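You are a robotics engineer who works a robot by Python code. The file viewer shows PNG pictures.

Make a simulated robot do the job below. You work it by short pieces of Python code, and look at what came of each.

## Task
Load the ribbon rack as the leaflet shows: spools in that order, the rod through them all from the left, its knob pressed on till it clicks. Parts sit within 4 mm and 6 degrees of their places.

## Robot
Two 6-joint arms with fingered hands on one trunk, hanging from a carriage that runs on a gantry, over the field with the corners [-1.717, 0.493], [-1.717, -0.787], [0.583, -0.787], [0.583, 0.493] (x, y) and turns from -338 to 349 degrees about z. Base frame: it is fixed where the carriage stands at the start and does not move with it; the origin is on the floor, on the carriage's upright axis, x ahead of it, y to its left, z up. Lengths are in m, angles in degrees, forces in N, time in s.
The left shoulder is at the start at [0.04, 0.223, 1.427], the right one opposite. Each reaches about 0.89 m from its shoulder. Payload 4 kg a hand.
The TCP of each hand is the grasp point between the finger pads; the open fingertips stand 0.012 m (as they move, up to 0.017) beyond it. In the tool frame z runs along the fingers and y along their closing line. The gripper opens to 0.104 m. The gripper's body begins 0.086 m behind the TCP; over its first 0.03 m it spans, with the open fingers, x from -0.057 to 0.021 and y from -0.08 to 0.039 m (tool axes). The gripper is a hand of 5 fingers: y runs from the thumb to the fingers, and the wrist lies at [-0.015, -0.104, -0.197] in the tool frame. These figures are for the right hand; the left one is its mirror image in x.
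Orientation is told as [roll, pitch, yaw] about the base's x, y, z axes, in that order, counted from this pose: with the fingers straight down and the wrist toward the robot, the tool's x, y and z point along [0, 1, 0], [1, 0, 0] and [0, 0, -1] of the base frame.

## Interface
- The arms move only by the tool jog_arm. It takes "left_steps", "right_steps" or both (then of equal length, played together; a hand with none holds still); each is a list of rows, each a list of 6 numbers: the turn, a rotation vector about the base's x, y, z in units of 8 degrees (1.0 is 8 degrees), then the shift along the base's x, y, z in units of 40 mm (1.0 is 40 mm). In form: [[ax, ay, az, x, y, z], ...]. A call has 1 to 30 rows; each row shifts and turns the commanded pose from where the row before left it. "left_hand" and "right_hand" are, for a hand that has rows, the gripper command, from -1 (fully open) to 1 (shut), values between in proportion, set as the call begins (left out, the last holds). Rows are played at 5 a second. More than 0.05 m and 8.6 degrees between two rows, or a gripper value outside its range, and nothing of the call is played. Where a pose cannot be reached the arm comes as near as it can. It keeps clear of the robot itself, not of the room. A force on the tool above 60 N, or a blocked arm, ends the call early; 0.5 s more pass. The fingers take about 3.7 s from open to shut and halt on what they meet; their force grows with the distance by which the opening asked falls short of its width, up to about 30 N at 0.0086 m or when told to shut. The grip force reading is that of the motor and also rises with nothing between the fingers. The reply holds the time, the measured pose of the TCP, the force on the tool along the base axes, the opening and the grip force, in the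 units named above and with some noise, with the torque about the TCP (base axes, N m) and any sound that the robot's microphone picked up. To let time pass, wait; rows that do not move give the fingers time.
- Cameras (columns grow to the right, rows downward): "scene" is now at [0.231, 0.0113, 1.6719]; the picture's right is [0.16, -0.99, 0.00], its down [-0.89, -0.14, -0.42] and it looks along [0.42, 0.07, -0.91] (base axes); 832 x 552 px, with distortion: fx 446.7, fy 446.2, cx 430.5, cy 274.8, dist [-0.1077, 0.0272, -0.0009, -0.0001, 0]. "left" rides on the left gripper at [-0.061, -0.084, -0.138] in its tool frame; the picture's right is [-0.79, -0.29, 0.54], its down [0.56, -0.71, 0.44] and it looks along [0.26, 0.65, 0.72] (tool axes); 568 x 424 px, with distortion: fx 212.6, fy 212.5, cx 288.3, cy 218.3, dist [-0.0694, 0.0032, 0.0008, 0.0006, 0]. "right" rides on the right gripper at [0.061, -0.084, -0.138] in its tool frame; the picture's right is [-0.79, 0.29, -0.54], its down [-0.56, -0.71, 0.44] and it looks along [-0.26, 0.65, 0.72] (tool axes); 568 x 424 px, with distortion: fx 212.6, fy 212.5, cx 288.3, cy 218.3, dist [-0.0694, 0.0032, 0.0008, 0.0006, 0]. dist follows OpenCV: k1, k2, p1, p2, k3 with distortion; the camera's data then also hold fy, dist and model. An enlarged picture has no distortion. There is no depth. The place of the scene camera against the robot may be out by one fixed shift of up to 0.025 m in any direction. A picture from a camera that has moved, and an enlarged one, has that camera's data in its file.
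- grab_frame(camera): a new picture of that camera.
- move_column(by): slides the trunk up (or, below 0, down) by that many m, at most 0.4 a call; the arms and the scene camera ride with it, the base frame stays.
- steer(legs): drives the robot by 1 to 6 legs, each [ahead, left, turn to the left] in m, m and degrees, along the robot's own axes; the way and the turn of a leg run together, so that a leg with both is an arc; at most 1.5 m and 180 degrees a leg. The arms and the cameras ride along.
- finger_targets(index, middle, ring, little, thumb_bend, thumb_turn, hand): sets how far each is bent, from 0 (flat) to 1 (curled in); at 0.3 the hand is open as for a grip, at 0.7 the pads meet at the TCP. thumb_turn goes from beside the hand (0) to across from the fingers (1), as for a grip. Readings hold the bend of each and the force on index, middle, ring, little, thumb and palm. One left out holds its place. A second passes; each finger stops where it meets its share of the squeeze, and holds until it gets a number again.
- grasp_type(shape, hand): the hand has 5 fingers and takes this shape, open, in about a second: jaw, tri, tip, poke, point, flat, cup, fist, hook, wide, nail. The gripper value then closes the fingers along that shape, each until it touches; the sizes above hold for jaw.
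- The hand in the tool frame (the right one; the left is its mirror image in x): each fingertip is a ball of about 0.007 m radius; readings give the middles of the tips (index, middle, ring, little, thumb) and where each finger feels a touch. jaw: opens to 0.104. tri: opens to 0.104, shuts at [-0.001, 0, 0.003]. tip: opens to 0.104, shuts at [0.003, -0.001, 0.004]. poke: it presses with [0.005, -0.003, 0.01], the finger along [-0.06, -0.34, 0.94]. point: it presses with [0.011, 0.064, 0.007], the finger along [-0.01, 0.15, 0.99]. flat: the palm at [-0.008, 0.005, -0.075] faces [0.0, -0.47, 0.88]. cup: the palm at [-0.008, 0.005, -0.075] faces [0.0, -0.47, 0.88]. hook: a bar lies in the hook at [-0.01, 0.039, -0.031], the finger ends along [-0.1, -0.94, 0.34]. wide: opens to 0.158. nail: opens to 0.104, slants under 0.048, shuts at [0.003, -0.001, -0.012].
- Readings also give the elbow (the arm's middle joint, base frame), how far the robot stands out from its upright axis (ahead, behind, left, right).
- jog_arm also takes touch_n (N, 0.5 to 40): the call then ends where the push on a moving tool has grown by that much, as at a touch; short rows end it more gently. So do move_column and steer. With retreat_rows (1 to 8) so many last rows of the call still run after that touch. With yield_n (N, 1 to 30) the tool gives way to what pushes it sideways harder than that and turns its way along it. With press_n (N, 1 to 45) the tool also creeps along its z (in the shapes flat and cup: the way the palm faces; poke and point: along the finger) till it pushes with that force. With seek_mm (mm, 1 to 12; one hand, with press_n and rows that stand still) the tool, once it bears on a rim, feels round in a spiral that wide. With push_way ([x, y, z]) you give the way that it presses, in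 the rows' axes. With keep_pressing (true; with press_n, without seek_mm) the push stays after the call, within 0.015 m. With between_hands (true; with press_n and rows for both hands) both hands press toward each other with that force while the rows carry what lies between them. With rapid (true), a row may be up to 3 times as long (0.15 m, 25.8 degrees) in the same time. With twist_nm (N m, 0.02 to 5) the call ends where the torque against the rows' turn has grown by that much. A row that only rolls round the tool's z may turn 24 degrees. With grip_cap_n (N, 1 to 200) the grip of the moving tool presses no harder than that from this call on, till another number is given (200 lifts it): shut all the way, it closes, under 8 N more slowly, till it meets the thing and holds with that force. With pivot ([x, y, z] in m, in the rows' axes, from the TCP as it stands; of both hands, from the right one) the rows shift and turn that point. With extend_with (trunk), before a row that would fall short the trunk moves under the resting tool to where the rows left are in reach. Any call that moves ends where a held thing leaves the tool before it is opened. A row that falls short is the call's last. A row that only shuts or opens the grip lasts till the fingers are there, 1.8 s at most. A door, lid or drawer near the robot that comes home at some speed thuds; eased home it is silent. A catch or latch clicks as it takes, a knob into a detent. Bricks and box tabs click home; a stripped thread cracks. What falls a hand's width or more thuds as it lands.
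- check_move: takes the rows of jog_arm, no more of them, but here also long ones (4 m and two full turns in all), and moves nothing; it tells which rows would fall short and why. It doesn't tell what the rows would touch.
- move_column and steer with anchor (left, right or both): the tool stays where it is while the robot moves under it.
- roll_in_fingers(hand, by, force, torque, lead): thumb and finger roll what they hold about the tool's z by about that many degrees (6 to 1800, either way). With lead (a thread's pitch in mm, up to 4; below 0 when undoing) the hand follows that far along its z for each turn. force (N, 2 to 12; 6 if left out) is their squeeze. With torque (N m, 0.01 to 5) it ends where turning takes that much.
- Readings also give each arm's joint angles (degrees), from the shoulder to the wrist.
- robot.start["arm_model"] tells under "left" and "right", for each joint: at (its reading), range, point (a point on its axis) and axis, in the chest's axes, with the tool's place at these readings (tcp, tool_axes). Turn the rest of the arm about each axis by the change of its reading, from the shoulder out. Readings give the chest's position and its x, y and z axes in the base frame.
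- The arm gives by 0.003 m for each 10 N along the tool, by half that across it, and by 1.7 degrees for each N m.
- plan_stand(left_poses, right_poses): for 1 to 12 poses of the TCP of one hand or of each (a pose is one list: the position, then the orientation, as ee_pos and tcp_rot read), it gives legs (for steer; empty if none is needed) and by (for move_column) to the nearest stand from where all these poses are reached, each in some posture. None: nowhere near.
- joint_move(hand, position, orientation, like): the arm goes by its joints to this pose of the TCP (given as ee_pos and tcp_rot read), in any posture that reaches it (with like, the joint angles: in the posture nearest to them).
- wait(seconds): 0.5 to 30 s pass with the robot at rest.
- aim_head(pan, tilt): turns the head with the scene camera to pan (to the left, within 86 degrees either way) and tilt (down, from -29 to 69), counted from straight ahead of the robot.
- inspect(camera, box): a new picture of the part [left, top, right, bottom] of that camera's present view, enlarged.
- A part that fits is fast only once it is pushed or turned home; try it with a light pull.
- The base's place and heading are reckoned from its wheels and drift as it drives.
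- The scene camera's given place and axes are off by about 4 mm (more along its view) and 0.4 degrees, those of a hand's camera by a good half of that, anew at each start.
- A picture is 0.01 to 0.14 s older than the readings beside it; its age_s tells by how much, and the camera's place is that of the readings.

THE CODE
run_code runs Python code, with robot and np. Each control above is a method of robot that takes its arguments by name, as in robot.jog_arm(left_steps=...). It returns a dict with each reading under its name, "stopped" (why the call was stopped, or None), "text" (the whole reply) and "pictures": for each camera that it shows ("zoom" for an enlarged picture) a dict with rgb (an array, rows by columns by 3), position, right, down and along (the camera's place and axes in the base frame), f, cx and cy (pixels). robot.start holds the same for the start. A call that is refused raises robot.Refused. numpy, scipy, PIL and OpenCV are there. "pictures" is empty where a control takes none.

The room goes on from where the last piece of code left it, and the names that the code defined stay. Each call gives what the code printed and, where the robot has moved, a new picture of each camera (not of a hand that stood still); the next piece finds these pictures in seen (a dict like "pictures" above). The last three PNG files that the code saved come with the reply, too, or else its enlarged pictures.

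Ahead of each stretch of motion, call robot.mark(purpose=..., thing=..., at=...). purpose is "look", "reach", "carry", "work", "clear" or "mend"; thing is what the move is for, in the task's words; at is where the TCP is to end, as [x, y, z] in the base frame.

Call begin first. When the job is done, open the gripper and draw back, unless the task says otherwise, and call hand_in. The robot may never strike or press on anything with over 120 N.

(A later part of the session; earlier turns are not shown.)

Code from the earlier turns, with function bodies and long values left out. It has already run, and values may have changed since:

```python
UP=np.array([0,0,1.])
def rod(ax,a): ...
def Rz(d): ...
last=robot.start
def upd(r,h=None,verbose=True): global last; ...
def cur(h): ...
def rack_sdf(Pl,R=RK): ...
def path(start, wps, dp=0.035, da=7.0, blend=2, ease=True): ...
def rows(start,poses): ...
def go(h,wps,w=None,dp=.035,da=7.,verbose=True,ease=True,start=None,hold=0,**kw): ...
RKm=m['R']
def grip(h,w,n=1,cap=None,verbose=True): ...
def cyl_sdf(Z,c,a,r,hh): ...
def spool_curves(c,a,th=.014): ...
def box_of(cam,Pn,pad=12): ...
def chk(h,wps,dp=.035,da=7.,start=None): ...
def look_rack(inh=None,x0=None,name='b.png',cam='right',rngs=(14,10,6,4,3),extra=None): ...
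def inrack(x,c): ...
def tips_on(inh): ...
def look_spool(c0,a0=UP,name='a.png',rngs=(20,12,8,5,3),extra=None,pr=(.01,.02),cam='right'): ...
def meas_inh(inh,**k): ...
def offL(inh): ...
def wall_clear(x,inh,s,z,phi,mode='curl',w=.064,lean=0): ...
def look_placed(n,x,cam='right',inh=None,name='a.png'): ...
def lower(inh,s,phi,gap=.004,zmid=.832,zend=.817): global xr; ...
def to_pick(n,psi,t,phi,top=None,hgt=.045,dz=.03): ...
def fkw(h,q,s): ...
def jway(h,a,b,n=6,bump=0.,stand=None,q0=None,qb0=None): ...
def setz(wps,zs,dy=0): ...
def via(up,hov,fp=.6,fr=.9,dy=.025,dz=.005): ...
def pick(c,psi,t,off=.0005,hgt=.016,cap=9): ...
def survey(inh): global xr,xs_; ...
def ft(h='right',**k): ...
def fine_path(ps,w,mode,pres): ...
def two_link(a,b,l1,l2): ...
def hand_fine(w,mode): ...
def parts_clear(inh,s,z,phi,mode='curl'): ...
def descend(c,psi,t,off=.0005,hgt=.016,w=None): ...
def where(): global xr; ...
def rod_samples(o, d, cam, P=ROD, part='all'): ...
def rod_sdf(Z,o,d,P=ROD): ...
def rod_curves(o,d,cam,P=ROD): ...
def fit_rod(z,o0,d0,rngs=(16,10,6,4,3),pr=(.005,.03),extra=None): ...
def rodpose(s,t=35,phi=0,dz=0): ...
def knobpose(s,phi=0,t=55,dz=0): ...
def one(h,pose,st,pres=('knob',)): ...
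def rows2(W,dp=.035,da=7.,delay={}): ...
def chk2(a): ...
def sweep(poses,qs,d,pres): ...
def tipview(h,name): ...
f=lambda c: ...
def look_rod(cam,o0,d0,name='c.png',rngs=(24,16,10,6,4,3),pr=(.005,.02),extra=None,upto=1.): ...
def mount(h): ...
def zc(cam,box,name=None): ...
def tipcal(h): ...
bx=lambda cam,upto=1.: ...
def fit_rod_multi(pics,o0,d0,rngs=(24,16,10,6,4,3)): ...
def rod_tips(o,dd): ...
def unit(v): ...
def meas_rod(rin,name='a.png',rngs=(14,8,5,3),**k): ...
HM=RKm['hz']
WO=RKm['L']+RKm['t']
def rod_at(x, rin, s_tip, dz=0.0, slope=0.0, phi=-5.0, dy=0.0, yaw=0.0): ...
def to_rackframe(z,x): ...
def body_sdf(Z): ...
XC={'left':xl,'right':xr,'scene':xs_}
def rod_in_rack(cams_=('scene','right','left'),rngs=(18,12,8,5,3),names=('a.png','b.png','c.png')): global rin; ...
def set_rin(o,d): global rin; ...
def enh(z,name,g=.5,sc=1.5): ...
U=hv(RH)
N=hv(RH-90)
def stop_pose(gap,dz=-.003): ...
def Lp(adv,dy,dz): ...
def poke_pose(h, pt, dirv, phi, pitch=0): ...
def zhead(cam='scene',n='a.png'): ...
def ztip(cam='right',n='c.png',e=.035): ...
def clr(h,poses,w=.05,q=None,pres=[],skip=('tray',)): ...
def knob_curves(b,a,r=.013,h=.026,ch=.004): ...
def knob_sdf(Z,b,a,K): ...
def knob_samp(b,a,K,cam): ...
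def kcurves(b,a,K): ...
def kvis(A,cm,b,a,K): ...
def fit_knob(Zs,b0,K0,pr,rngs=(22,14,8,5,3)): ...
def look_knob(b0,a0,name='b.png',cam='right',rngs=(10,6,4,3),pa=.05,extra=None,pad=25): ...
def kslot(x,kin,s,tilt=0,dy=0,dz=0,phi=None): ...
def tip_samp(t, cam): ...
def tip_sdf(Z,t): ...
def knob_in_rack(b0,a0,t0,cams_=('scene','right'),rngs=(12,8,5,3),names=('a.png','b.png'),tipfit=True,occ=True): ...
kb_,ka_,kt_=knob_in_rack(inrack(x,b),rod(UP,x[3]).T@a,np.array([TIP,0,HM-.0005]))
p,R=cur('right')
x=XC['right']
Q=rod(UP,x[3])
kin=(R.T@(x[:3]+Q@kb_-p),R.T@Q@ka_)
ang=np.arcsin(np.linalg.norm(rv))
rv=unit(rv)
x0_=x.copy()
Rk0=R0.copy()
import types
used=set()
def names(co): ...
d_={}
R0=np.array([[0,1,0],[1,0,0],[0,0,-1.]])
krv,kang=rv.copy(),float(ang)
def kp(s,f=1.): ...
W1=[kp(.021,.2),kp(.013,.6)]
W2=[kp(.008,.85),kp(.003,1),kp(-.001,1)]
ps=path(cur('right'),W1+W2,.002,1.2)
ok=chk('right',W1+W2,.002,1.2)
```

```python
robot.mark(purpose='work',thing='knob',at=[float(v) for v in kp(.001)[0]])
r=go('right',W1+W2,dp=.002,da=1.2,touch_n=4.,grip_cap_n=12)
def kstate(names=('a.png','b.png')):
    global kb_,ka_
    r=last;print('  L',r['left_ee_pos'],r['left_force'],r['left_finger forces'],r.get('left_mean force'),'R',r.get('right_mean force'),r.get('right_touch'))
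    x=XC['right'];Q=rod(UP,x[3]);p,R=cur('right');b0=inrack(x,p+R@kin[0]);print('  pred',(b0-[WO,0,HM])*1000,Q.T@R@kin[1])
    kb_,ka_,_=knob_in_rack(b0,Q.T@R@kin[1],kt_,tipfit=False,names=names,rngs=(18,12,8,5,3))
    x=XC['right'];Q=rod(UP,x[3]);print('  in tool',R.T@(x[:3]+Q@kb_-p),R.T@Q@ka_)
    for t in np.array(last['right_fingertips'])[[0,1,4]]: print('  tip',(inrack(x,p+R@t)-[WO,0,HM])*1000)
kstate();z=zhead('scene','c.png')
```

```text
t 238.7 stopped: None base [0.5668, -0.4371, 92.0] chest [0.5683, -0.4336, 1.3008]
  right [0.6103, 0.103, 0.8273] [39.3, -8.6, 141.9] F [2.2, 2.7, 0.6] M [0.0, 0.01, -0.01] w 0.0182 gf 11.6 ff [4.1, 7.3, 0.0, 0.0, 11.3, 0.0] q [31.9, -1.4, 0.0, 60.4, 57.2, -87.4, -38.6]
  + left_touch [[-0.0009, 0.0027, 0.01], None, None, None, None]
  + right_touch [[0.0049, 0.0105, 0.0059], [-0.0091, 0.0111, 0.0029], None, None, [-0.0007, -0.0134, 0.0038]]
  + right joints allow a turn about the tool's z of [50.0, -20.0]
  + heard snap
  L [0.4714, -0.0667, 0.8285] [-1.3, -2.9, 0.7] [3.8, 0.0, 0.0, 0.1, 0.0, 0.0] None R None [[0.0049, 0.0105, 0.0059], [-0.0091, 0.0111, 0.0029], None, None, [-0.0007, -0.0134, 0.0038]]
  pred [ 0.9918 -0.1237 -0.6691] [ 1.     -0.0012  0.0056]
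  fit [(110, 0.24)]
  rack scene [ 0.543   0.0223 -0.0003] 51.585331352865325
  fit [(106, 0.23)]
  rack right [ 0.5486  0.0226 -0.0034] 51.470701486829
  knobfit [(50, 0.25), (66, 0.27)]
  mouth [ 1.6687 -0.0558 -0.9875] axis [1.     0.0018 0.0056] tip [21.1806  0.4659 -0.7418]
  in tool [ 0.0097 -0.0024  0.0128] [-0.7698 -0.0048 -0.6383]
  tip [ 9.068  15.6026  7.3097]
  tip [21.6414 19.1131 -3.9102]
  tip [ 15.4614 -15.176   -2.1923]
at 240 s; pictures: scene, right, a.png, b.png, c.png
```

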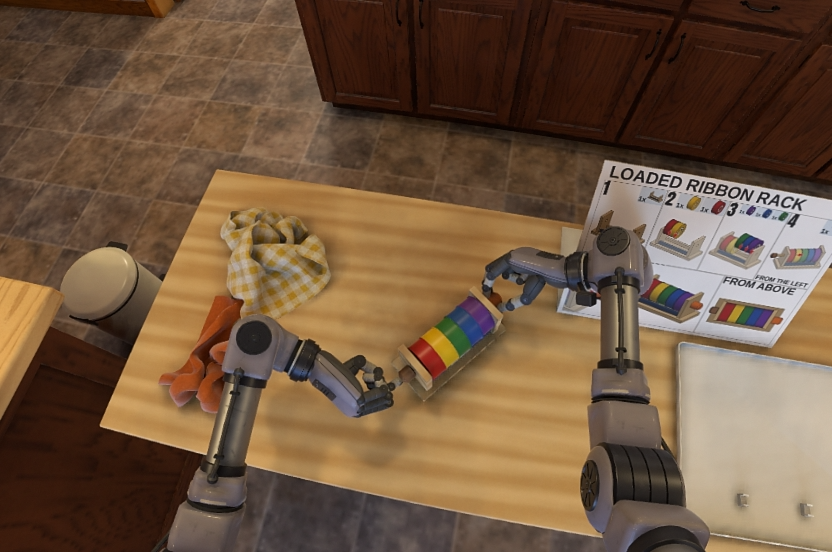

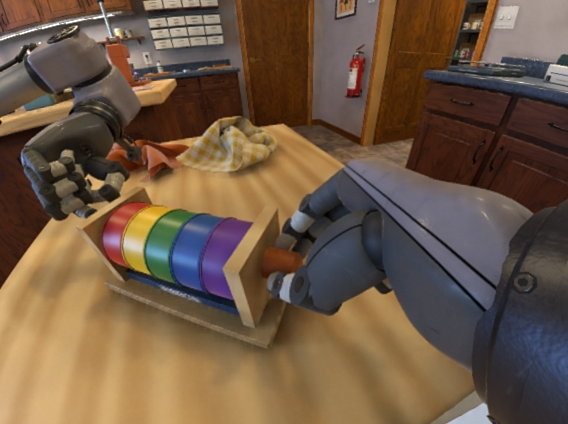

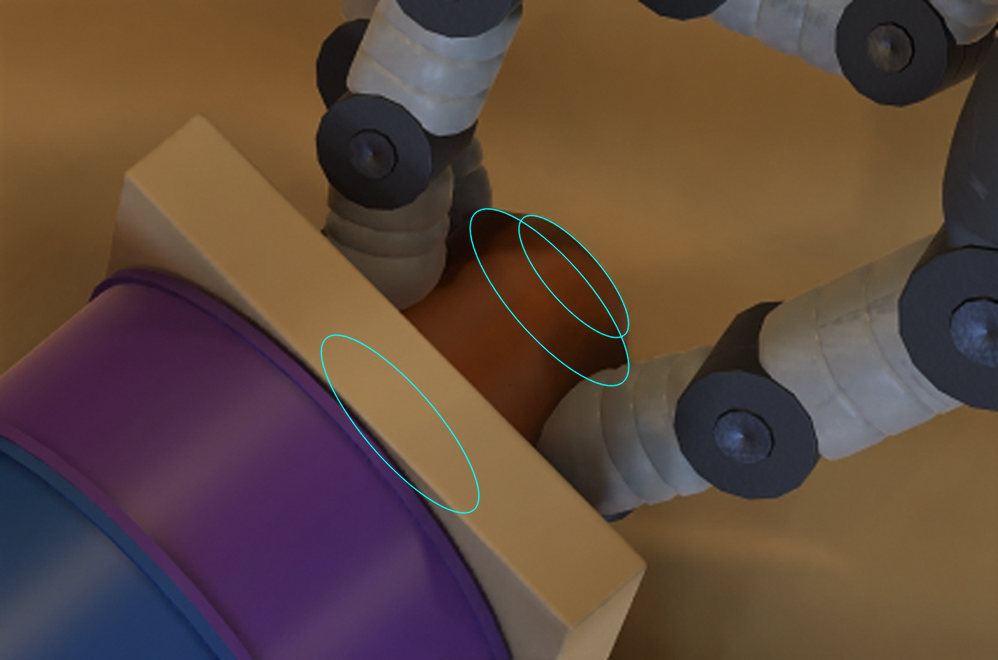

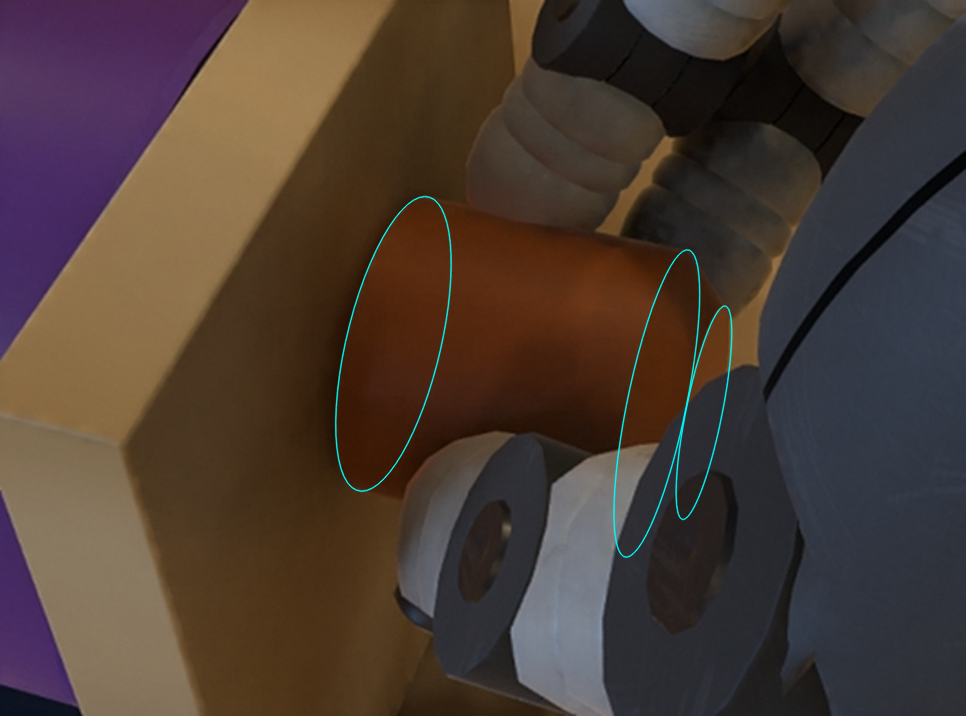

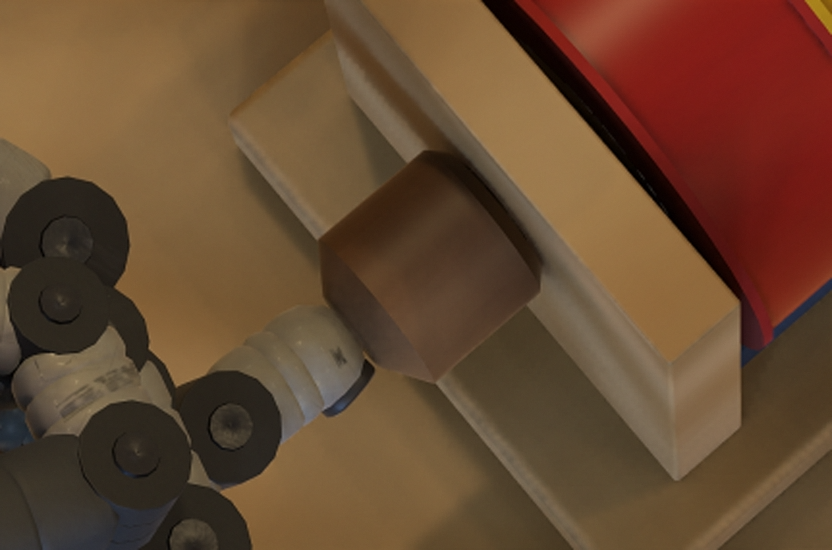

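```python
print(last['text'][-400:])
SP={n:[s,.8245] for n,s in zip(('red','yellow','green','blue','purple'),(-.0545,-.0265,.0015,.0295,.0575))}
def meas_spools(cam,name=None):
    x=XC[cam]=look_rack(None,XC[cam],cam=cam,name=None,rngs=(9,5,3));Q=rod(UP,x[3]);out={};cv=[]
    import io,contextlib
    for n,(s,zz) in SP.items():
        def sd(Z):
            d=rack_sdf((Z-x[:3])@Q,RKm)
            for k,(s2,z2) in SP.items():
                if k!=n: d=np.minimum(d,cyl_sdf(Z,x[:3]+Q[:,0]*s2+UP*z2,Q[:,0],.035,.014))
            return d
        with contextlib.redirect_stdout(io.StringIO()): c,a=look_spool(x[:3]+Q[:,0]*s+UP*zz,Q[:,0],None,(8,5,3),sd,(.002,.03),cam)
        out[n]=inrack(x,c);print(' ',n,(out[n]-[0,0,HM])*1000,np.degrees(Q.T@a)[1:]);cv+=spool_curves(c,a)
    if name:
        z=zc(cam,box_of(cam,np.vstack(cv),10),name)
    return out
o1=meas_spools('right','b.png');o2=meas_spools('scene','a.png')
```

```text
-38.6]
right_elbow: [0.7733, -0.1791, 1.025]
right joints allow a turn about the tool's z of: [50.0, -20.0]
trunk travel left (down, up): [-0.474, 0.326]
robot x, y, heading: [0.5668, -0.4371, 92.0]
stands out: [0.627, 0.094, 0.335, 0.291]
chest position: [0.5683, -0.4336, 1.3008]
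chest axes: [[-0.0346, 0.9994, 0.0], [-0.9994, -0.0346, 0.0], [0.0, 0.0, 1.0]]
head pan, tilt: [9.1, 65.0]
heard: snap
  fit [(108, 0.23)]
  rack right [ 0.5486  0.0227 -0.0035] 51.46189858004211
  red [-53.4729  -0.0779  -3.9604] [-0.4464 -1.7168]
  yellow [-26.7747  -0.0827  -6.3599] [-0.4317  0.3242]
  green [ 1.173  -0.2889 -6.4924] [-0.1411  0.0778]
  blue [29.7469 -0.4927 -5.9613] [ 0.5299 -0.2097]
  purple [58.1539 -0.0215 -5.5936] [-0.5339 -0.152 ]
  fit [(110, 0.25)]
  rack scene [ 0.5432  0.022  -0.0001] 51.61497994021194
  red [-55.0611  -1.2706  -4.1616] [ 0.2934 -0.251 ]
  yellow [-27.2453  -1.398   -3.9439] [ 0.0609 -0.333 ]
  green [ 0.8068 -1.0822 -3.202 ] [0.0745 0.0648]
  blue [28.8401 -0.3881 -3.3716] [0.3312 0.343 ]
  purple [57.4814 -0.7022 -2.2098] [-0.7839  1.3477]
at 240 s; pictures: b.png, a.png
```

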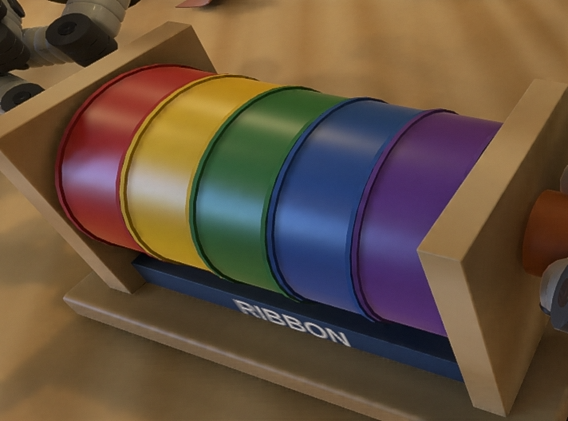

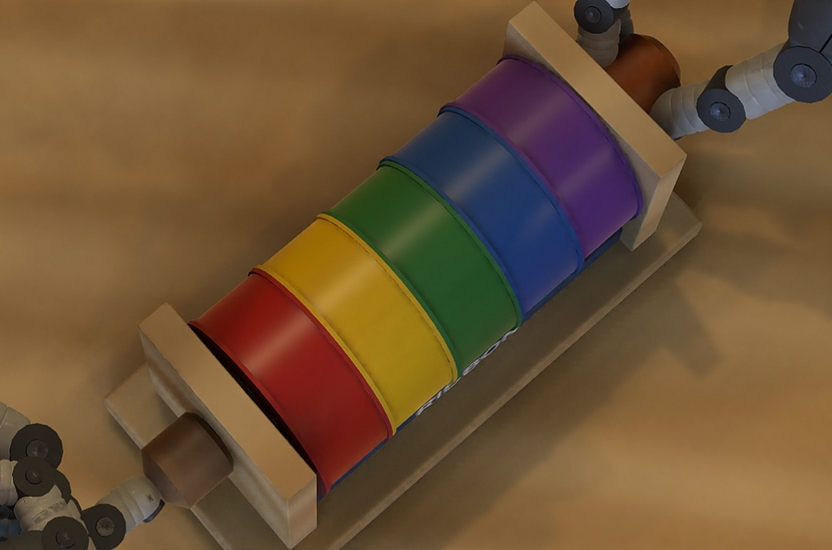

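```python
p,R=cur('right');robot.mark(purpose='work',thing='knob',at=[float(v) for v in p+U*.002])
r=go('right',[(p+U*.004,R)],dp=.001,ease=False,hold=3,touch_n=7.5)
print('pull along U',np.dot(r.get('right_mean force',r['right_force']),U))
kstate((None,'b.png'));z=zhead('scene','c.png');o2=meas_spools('scene','a.png')
```

```text
t 241.3 stopped: None base [0.5667, -0.4371, 92.0] chest [0.568, -0.434, 1.3008]
  right [0.6098, 0.1052, 0.8273] [39.6, -8.6, 142.0] F [-2.9, -1.7, 1.2] M [0.0, 0.0, 0.01] w 0.0182 gf 12.4 ff [4.0, 6.7, 0.0, 0.0, 10.8, 0.1] q [32.6, -1.2, 0.0, 59.1, 57.5, -87.4, -39.0]
  + left_mean force [-0.27, 0.04, 0.2]
  + right_mean force [-2.3, -2.81, 1.26]
  + right_touch [[0.0052, 0.0101, 0.0049], [-0.0084, 0.0116, 0.0028], None, None, [-0.0015, -0.0133, 0.0037]]
  + right joints allow a turn about the tool's z of [60.0, -20.0]
pull along U -3.6309036509994934
  L [0.4716, -0.0667, 0.8283] [-0.7, 0.6, -0.9] [0.0, 0.0, 0.0, 0.1, 0.1, 0.0] [-0.27, 0.04, 0.2] R [-2.3, -2.81, 1.26] [[0.0052, 0.0101, 0.0049], [-0.0084, 0.0116, 0.0028], None, None, [-0.0015, -0.0133, 0.0037]]
  pred [ 2.0292  2.191  -1.4457] [1.     0.0016 0.0005]
  fit [(110, 0.22)]
  rack scene [ 0.5432  0.0222 -0.0004] 51.587312956867635
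  fit [(107, 0.29)]
  rack right [ 0.5477  0.0234 -0.0027] 51.459851192111124
  knobfit [(48, 0.25), (71, 0.26)]
  mouth [ 2.2218  0.4038 -1.0919] axis [ 1.     -0.0038  0.0077] tip [21.1806  0.4659 -0.7418]
  in tool [ 0.0106 -0.0024  0.013 ] [-0.7643 -0.0119 -0.6448]
  tip [10.4264 16.1416  6.7273]
  tip [22.9319 19.6856 -4.5577]
  tip [ 15.1216 -14.5948  -1.7446]
  fit [(110, 0.25)]
  rack scene [ 0.5432  0.0222 -0.0004] 51.61062729950101
  red [-54.639   -1.1981  -3.5941] [ 0.1021 -0.5045]
  yellow [-26.6476  -0.9371  -3.7427] [ 0.0511 -0.3402]
  green [ 1.4084 -0.6782 -3.0272] [ 0.1314 -0.0081]
  blue [29.4554 -0.0274 -3.1165] [0.3244 0.2901]
  purple [57.3496  0.4377 -3.7752] [ 0.2417 -0.3609]
at 241 s; pictures: scene, b.png, c.png, a.png
```

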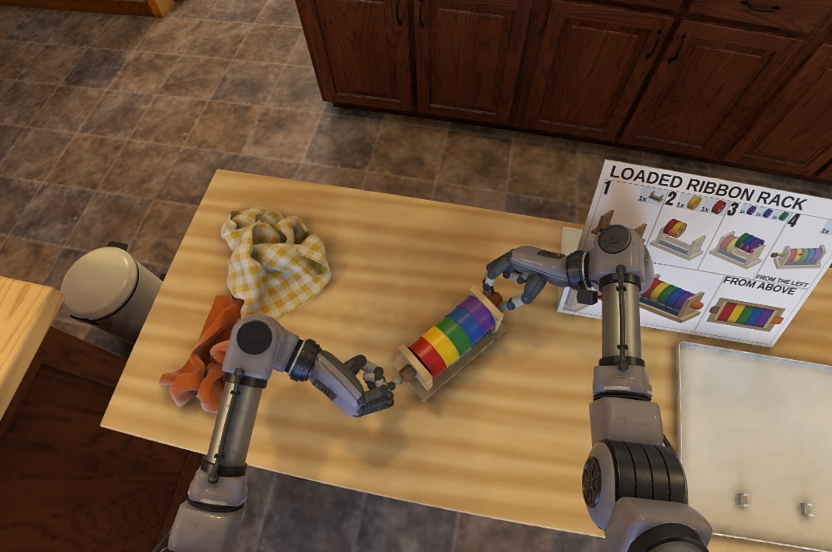

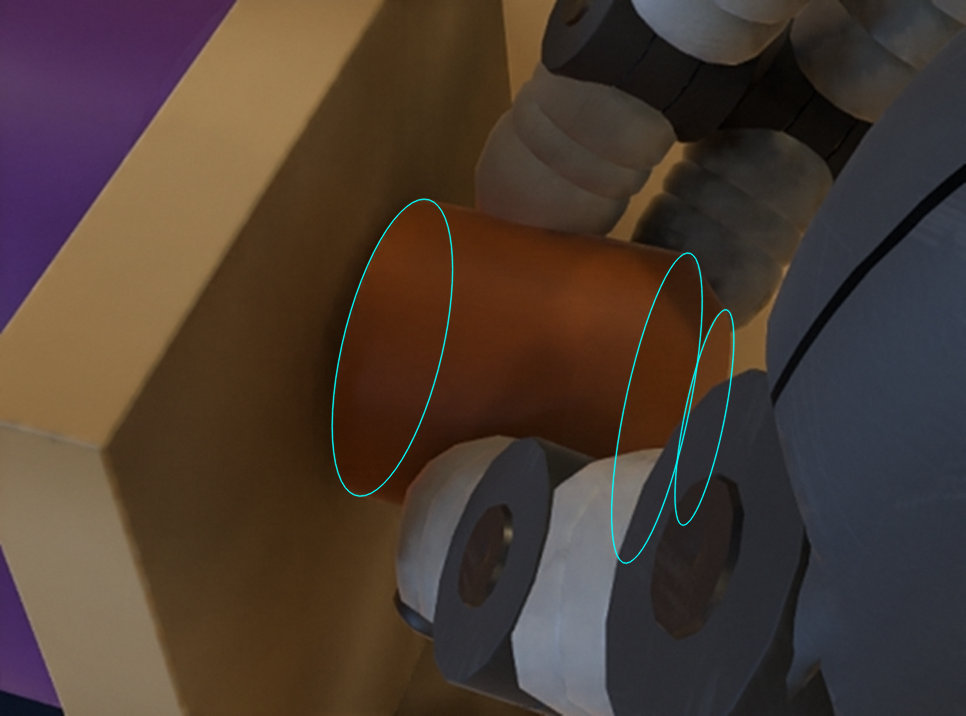

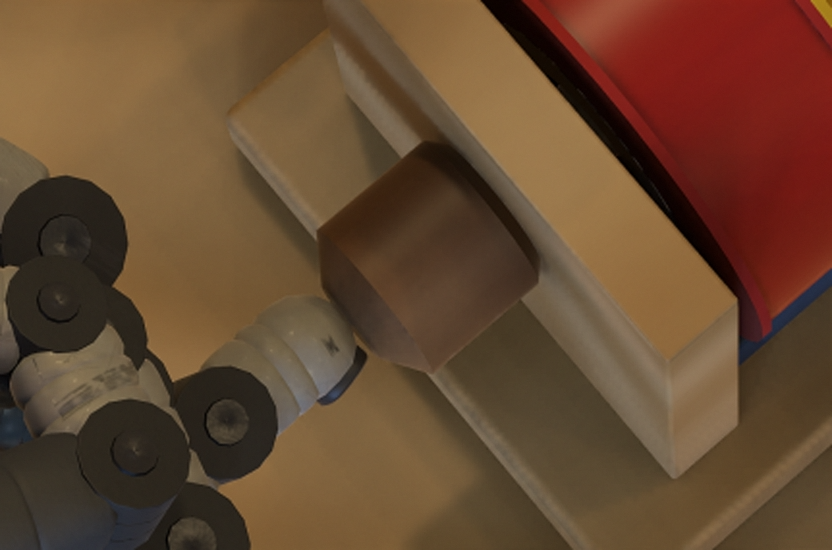

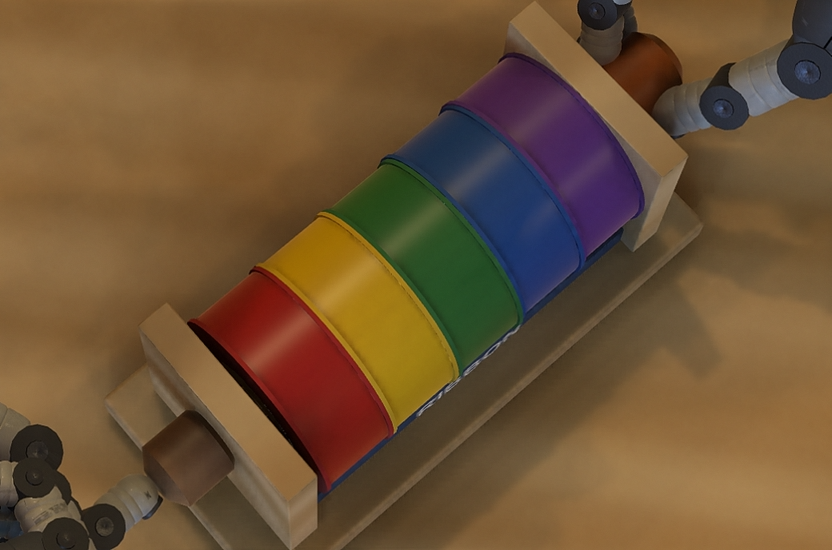

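```python
pl,Rl=cur('left')
for rz,nn in ((0,.04),(15,.04),(-15,.04),(15,.0),(-15,0)):
    WL=[(pl-U*.015+UP*.008,Rl),(pl-U*.045+N*nn+UP*.12,Rz(rz)@Rl)]
    print(rz,nn,chk('left',WL,.02));q=clr('left',path(cur('left'),WL,.02),w=0.);print(q.round(0))
```

```text
0 0.04 True
table:55@0 cloth:-36@0 rack:25@0 spools:37@0 of 8
[ -11.   17.  133.   89.  -99. -142.]
15 0.04 True
table:55@0 cloth:-36@0 rack:25@0 spools:37@0 of 8
[ -21.   15.  140.   78.  -86. -138.]
-15 0.04 True
table:55@0 cloth:-36@0 rack:25@0 spools:37@0 of 8
[  -2.   13.  125.   95. -115. -145.]
15 0.0 True
table:55@0 cloth:-36@0 rack:25@0 spools:37@0 of 8
[ -17.   26.  136.   87.  -79. -138.]
-15 0 True
table:55@0 cloth:-36@0 rack:25@0 spools:37@0 of 8
[   2.   19.  119.   99. -113. -147.]
at 241 s; pictures: scene
```

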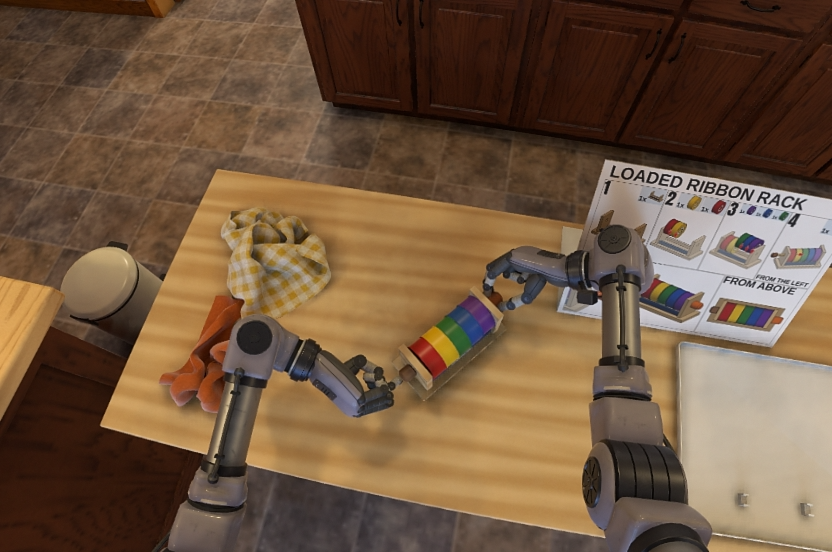

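```python
p,R=cur('right');pl,Rl=cur('left')
WL=[(pl-U*.014+UP*.006,Rl),(pl-U*.04+N*.03+UP*.08,Rl)]
Ls=rows(cur('left'),path(cur('left'),WL,.016));Rs=[[0.]*6]+rows((p,R),path((p,R),[(p-U*.0038,R)],.001,ease=False))
n_=max(len(Ls),len(Rs)+2);a_={'left_steps':Ls+[[0.]*6]*(n_-len(Ls)),'right_steps':Rs+[[0.]*6]*(n_-len(Rs))}
if chk2(a_):
    robot.mark(purpose='work',thing='rod',at=[float(v) for v in p-U*.003])
    r=upd(robot.jog_arm(**a_))
    kstate((None,'b.png'));z=zhead('scene','c.png');o2=meas_spools('scene','a.png');o1=meas_spools('right')
```

```text
t 243.4 stopped: None base [0.5668, -0.4371, 92.0] chest [0.5687, -0.4336, 1.3008]
  left [0.4712, -0.1173, 0.9073] [67.2, 5.8, -60.8] F [-0.8, -0.4, -0.2] M [-0.01, 0.01, 0.01] w 0.0 gf 0.1 ff [0.0, 0.1, 0.0, 0.0, 0.1, 0.0] q [-11.2, 14.0, 0.0, 125.5, 85.5, -99.9, -149.3]
  right [0.6086, 0.1048, 0.8274] [39.3, -8.6, 141.8] F [1.8, 0.3, -0.2] M [-0.02, -0.02, 0.0] w 0.0182 gf 11.9 ff [3.4, 6.7, 0.0, 0.1, 11.6, 0.1] q [32.2, -1.5, 0.0, 59.8, 57.1, -87.3, -38.7]
  + right_touch [[0.0051, 0.0092, 0.005], [-0.0088, 0.0106, 0.0029], None, None, [-0.0019, -0.0143, 0.0041]]
  + left joints allow a turn about the tool's z of [20.0, -160.0]
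  + right joints allow a turn about the tool's z of [50.0, -20.0]
  L [0.4712, -0.1173, 0.9073] [-0.8, -0.4, -0.2] [0.0, 0.1, 0.0, 0.0, 0.1, 0.0] None R None [[0.0051, 0.0092, 0.005], [-0.0088, 0.0106, 0.0029], None, None, [-0.0019, -0.0143, 0.0041]]
  pred [ 0.9621  1.8043 -2.1569] [ 1.     -0.0026  0.0056]
  fit [(110, 0.26)]
  rack scene [ 0.5434  0.0225 -0.0001] 51.68532028767969
  fit [(108, 0.25)]
  rack right [ 0.5472  0.0237 -0.0036] 51.34549877905666
  knobfit [(49, 0.24), (65, 0.25)]
  mouth [ 1.8365  0.6315 -1.0989] axis [1.     0.0075 0.002 ] tip [21.1806  0.4659 -0.7418]
  in tool [ 0.0096 -0.0026  0.0133] [-0.7725 -0.0001 -0.635 ]
  tip [ 9.4335 16.5059  7.673 ]
  tip [22.0053 20.0219 -3.547 ]
  tip [ 16.0688 -14.6532  -1.2895]
  fit [(110, 0.25)]
  rack scene [0.5434 0.0224 0.    ] 51.719093154462534
  red [-54.8922  -1.0522  -3.9112] [ 0.2472 -0.3547]
  yellow [-27.0723  -0.9197  -3.9454] [ 0.1423 -0.4162]
  green [ 0.9146 -0.5701 -3.2416] [ 0.2441 -0.0212]
  blue [29.0587  0.1144 -3.3754] [0.4021 0.3491]
  purple [56.9689  0.121  -2.7151] [0.0652 0.2985]
  fit [(106, 0.25)]
  rack right [ 0.5472  0.0237 -0.0037] 51.34135539364612
  red [-53.6686   0.1639  -3.3208] [-0.008  -2.8234]
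  yellow [-26.5821   0.438   -6.3264] [-0.5231  0.5744]
  green [ 1.3987  0.1538 -6.4005] [0.0116 0.064 ]
  blue [29.9361 -0.0144 -5.777 ] [ 0.7794 -0.2737]
  purple [58.5457  0.4473 -5.3597] [-0.4592  0.2341]
at 243 s; pictures: scene, left, b.png, c.png, a.png
```

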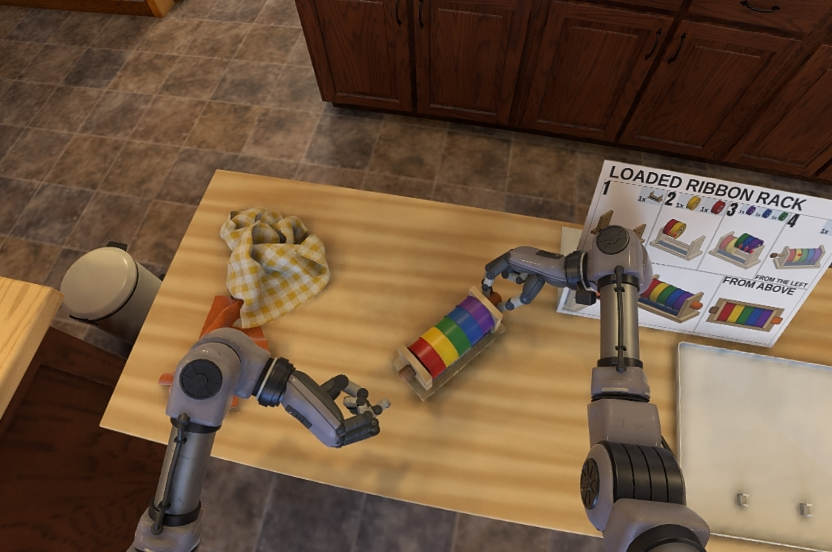

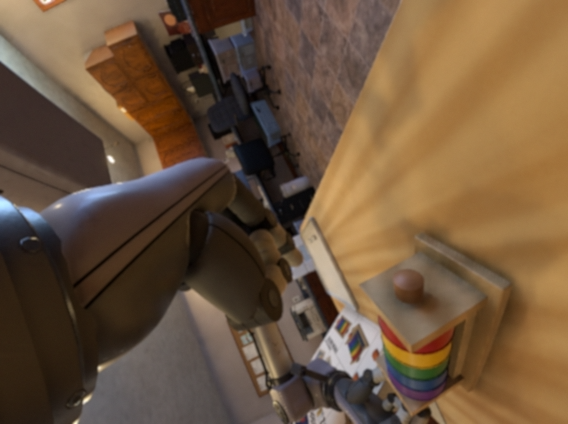

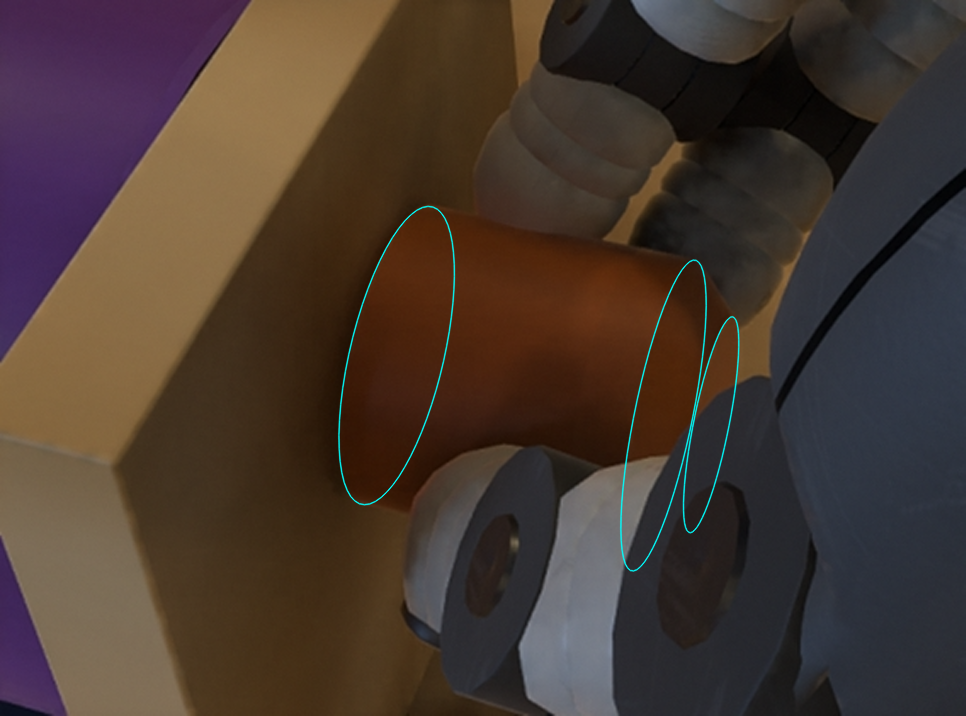

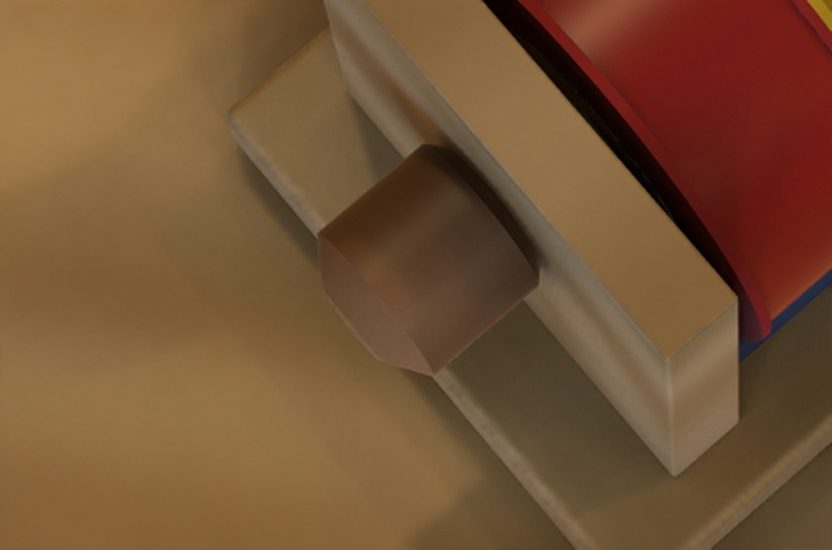

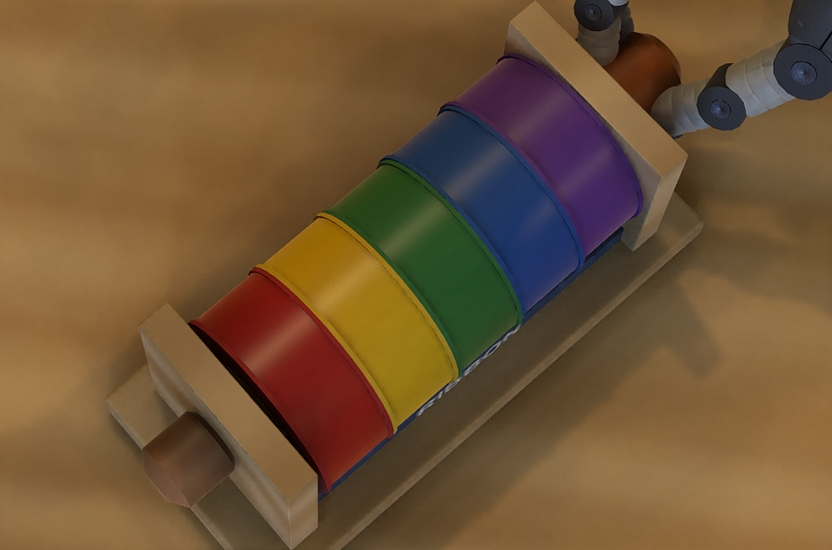

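```python
p,R=cur('right')
r=go('right',[(p-U*.0018+N*.0005,R)],dp=.0007,ease=False,hold=3)
kstate((None,'b.png'));z=zhead('scene','c.png');o2=meas_spools('scene','a.png');o1=meas_spools('right')
```

```text
t 244.7 stopped: None base [0.5668, -0.4371, 92.0] chest [0.5685, -0.4334, 1.3008]
  right [0.6078, 0.1043, 0.827] [39.3, -8.6, 141.8] F [1.8, 2.0, -0.8] M [-0.01, -0.02, 0.01] w 0.0182 gf 11.8 ff [3.4, 7.5, 0.0, 0.0, 10.8, 0.1] q [31.8, -1.6, 0.0, 60.6, 57.0, -87.5, -38.4]
  + left_mean force [-0.1, -0.31, 0.05]
  + right_mean force [0.96, 2.17, -0.62]
  + right_touch [[0.0048, 0.0085, 0.0044], [-0.0085, 0.0105, 0.0032], None, None, [-0.0013, -0.0135, 0.004]]
  + right joints allow a turn about the tool's z of [50.0, -20.0]
  L [0.4714, -0.1171, 0.9077] [-0.6, 0.3, 1.0] [0.0, 0.1, 0.1, 0.1, 0.1, 0.1] [-0.1, -0.31, 0.05] R [0.96, 2.17, -0.62] [[0.0048, 0.0085, 0.0044], [-0.0085, 0.0105, 0.0032], None, None, [-0.0013, -0.0135, 0.004]]
  pred [ 0.1714  1.7418 -1.61  ] [ 1.     -0.0006  0.0056]
  fit [(110, 0.25)]
  rack scene [ 0.5432  0.0223 -0.0002] 51.65054295618103
  fit [(102, 0.24)]
  rack right [ 0.5473  0.0248 -0.0041] 51.37150553401528
  knobfit [(47, 0.02), (65, 0.21)]
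  mouth [ 0.2264  0.5956 -1.0733] axis [1.     0.0034 0.0031] tip [21.1806  0.4659 -0.7418]
  in tool [ 0.0094 -0.0024  0.0133] [-0.7715 -0.0036 -0.6362]
  tip [ 7.6776 16.1634  7.7991]
  tip [20.251  19.6737 -3.4209]
  tip [ 14.778  -15.115   -1.7082]
  fit [(110, 0.27)]
  rack scene [ 0.5432  0.0223 -0.0001] 51.67073492739064
  red [-56.0903  -0.9937  -4.5952] [0.4121 0.0656]
  yellow [-28.2651  -0.9261  -4.3438] [ 0.5264 -0.2072]
  green [-0.3545 -0.7043 -3.6395] [0.3043 0.1466]
  blue [27.7856  0.0317 -3.6898] [0.5456 0.5005]
  purple [56.8214 -0.4776 -2.4548] [-1.516   0.4222]
  fit [(99, 0.24)]
  rack right [ 0.5473  0.0248 -0.0041] 51.381391678824926
  red [-54.3201  -0.2972  -4.9331] [-0.2907  0.263 ]
  yellow [-27.041   -0.616   -5.7769] [-0.1304  0.6104]
  green [ 0.5811 -0.5688 -5.9314] [0.031  0.0148]
  blue [28.8131  0.1767 -5.8257] [0.0899 0.4527]
  purple [57.7794 -0.3753 -4.1261] [-0.3968 -0.951 ]
at 245 s; pictures: scene, b.png, c.png, a.png
```

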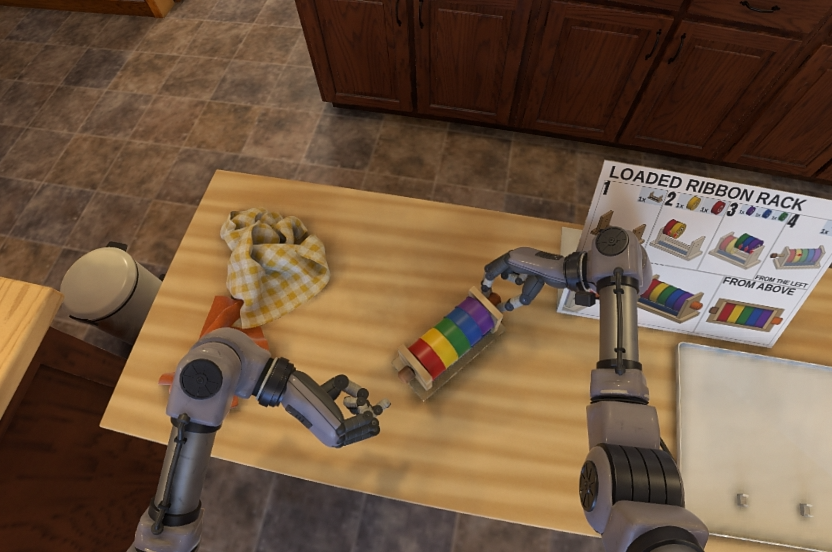

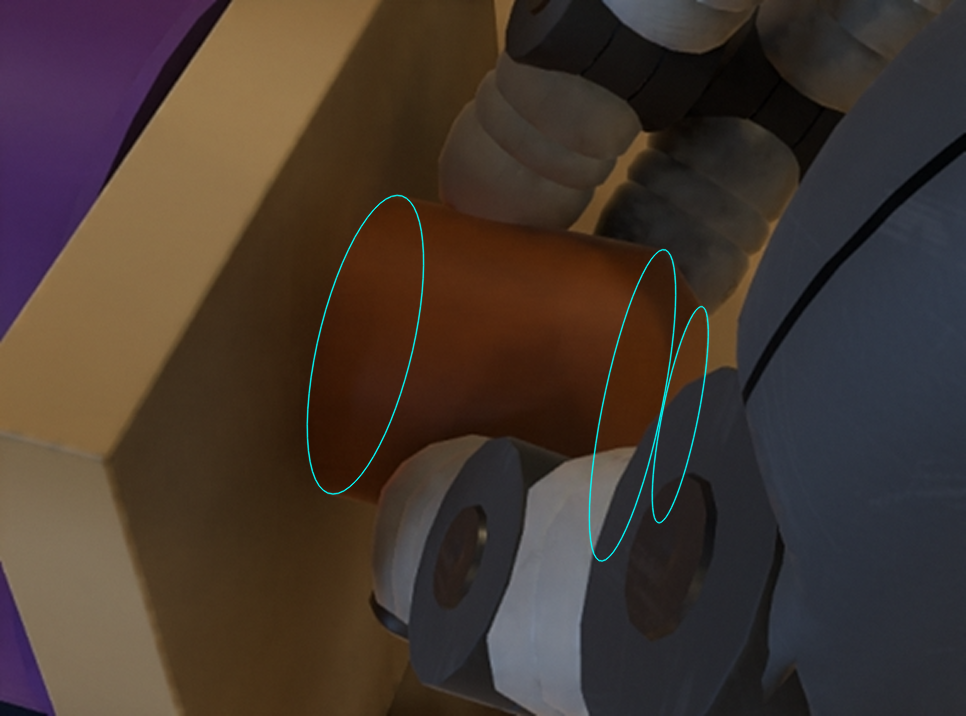

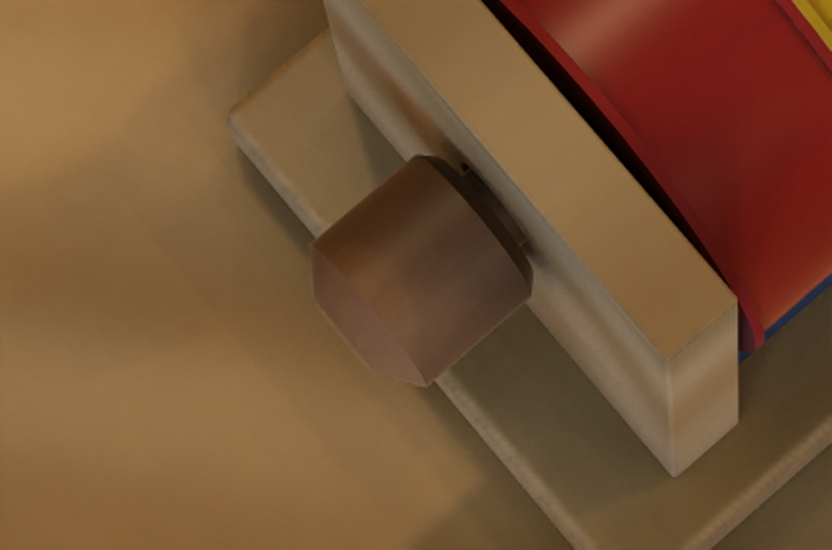

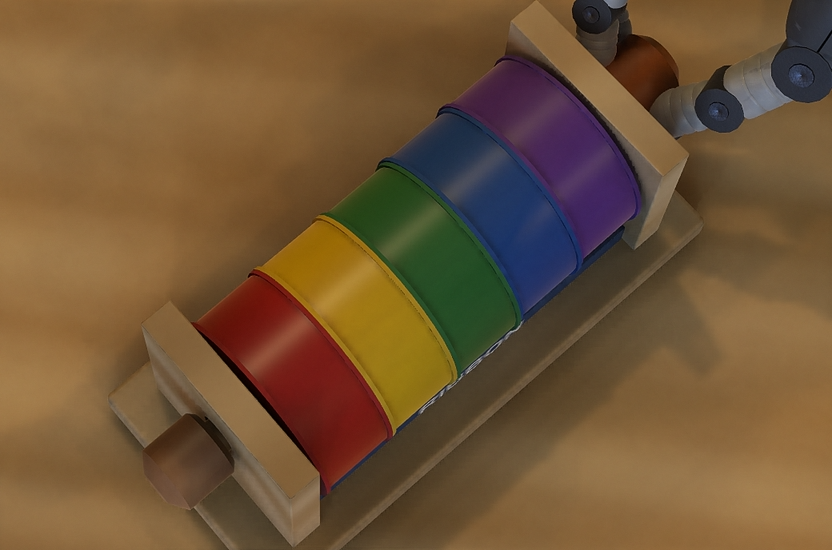

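```python
p,R=cur('right');pl,Rl=cur('left')
w1=(p+U*.012+N*.006+UP*.03,R);end=(p+N*.11+UP*.13-U*.01,Rz(-10)@R)
print(chk('right',[w1,end],.02));clr('right',path(cur('right'),[w1,end],.02),w=.06)
robot.mark(purpose='clear',thing='knob',at=[float(v) for v in end[0]])
r=grip('right',.036)
print(r['right_finger forces'],r.get('right_touch'))
if r['right_grip_width']>.029 and max(r['right_finger forces'])<1.:
    a_=rows2({'right':[w1,end],'left':[(pl-U*.035+N*.02+UP*.035,Rl)]},dp=.02)
    if chk2(a_): r=upd(robot.jog_arm(**a_,right_hand=-1,left_hand=-1))
o2=meas_spools('scene','a.png')
```

```text
True
table:59@0 leaf:22@0 stand:47@0 rack:2@0 rodtip:23@0 spools:16@0 of 10
t 246.4 stopped: None base [0.5668, -0.4371, 92.0] chest [0.5687, -0.4334, 1.3008]
  right [0.6089, 0.1016, 0.8274] [39.3, -8.6, 141.8] F [1.3, 1.4, 0.8] M [0.01, -0.02, -0.03] w 0.0397 gf 0.1 ff [2.0, 0.0, 0.0, 0.1, 0.1, 0.1] q [31.6, -1.5, 0.0, 60.7, 57.1, -87.4, -38.4]
  + left_mean force [0.16, 0.0, 0.08]
  + right_mean force [1.07, 0.99, 0.02]
  + right_touch [[0.0118, 0.0301, 0.0117], None, None, None, None]
  + right joints allow a turn about the tool's z of [50.0, -20.0]
  tips [[0.0082, 0.0295, 0.0044], [-0.0104, 0.0251, 0.0043], [-0.0269, -0.0068, -0.0559], [-0.0419, -0.0092, -0.0625], [0.0009, -0.0265, 0.0028]] [0.53, 0.56, 0.95, 0.96, 0.55, 1.0]
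[2.0, 0.0, 0.0, 0.1, 0.1, 0.1] [[0.0118, 0.0301, 0.0117], None, None, None, None]
  fit [(110, 0.25)]
  rack scene [ 0.5434  0.0225 -0.    ] 51.687865979094326
  red [-56.0778  -0.9889  -4.5949] [0.3872 0.0081]
  yellow [-28.2527  -0.8579  -4.302 ] [ 0.467  -0.2281]
  green [-0.3708 -0.7734 -3.5201] [0.2325 0.1548]
  blue [27.7472  0.0434 -3.6585] [0.5098 0.4418]
  purple [56.8181 -0.6415 -2.4244] [-1.6347  0.4261]
at 246 s; pictures: scene, right, a.png
```

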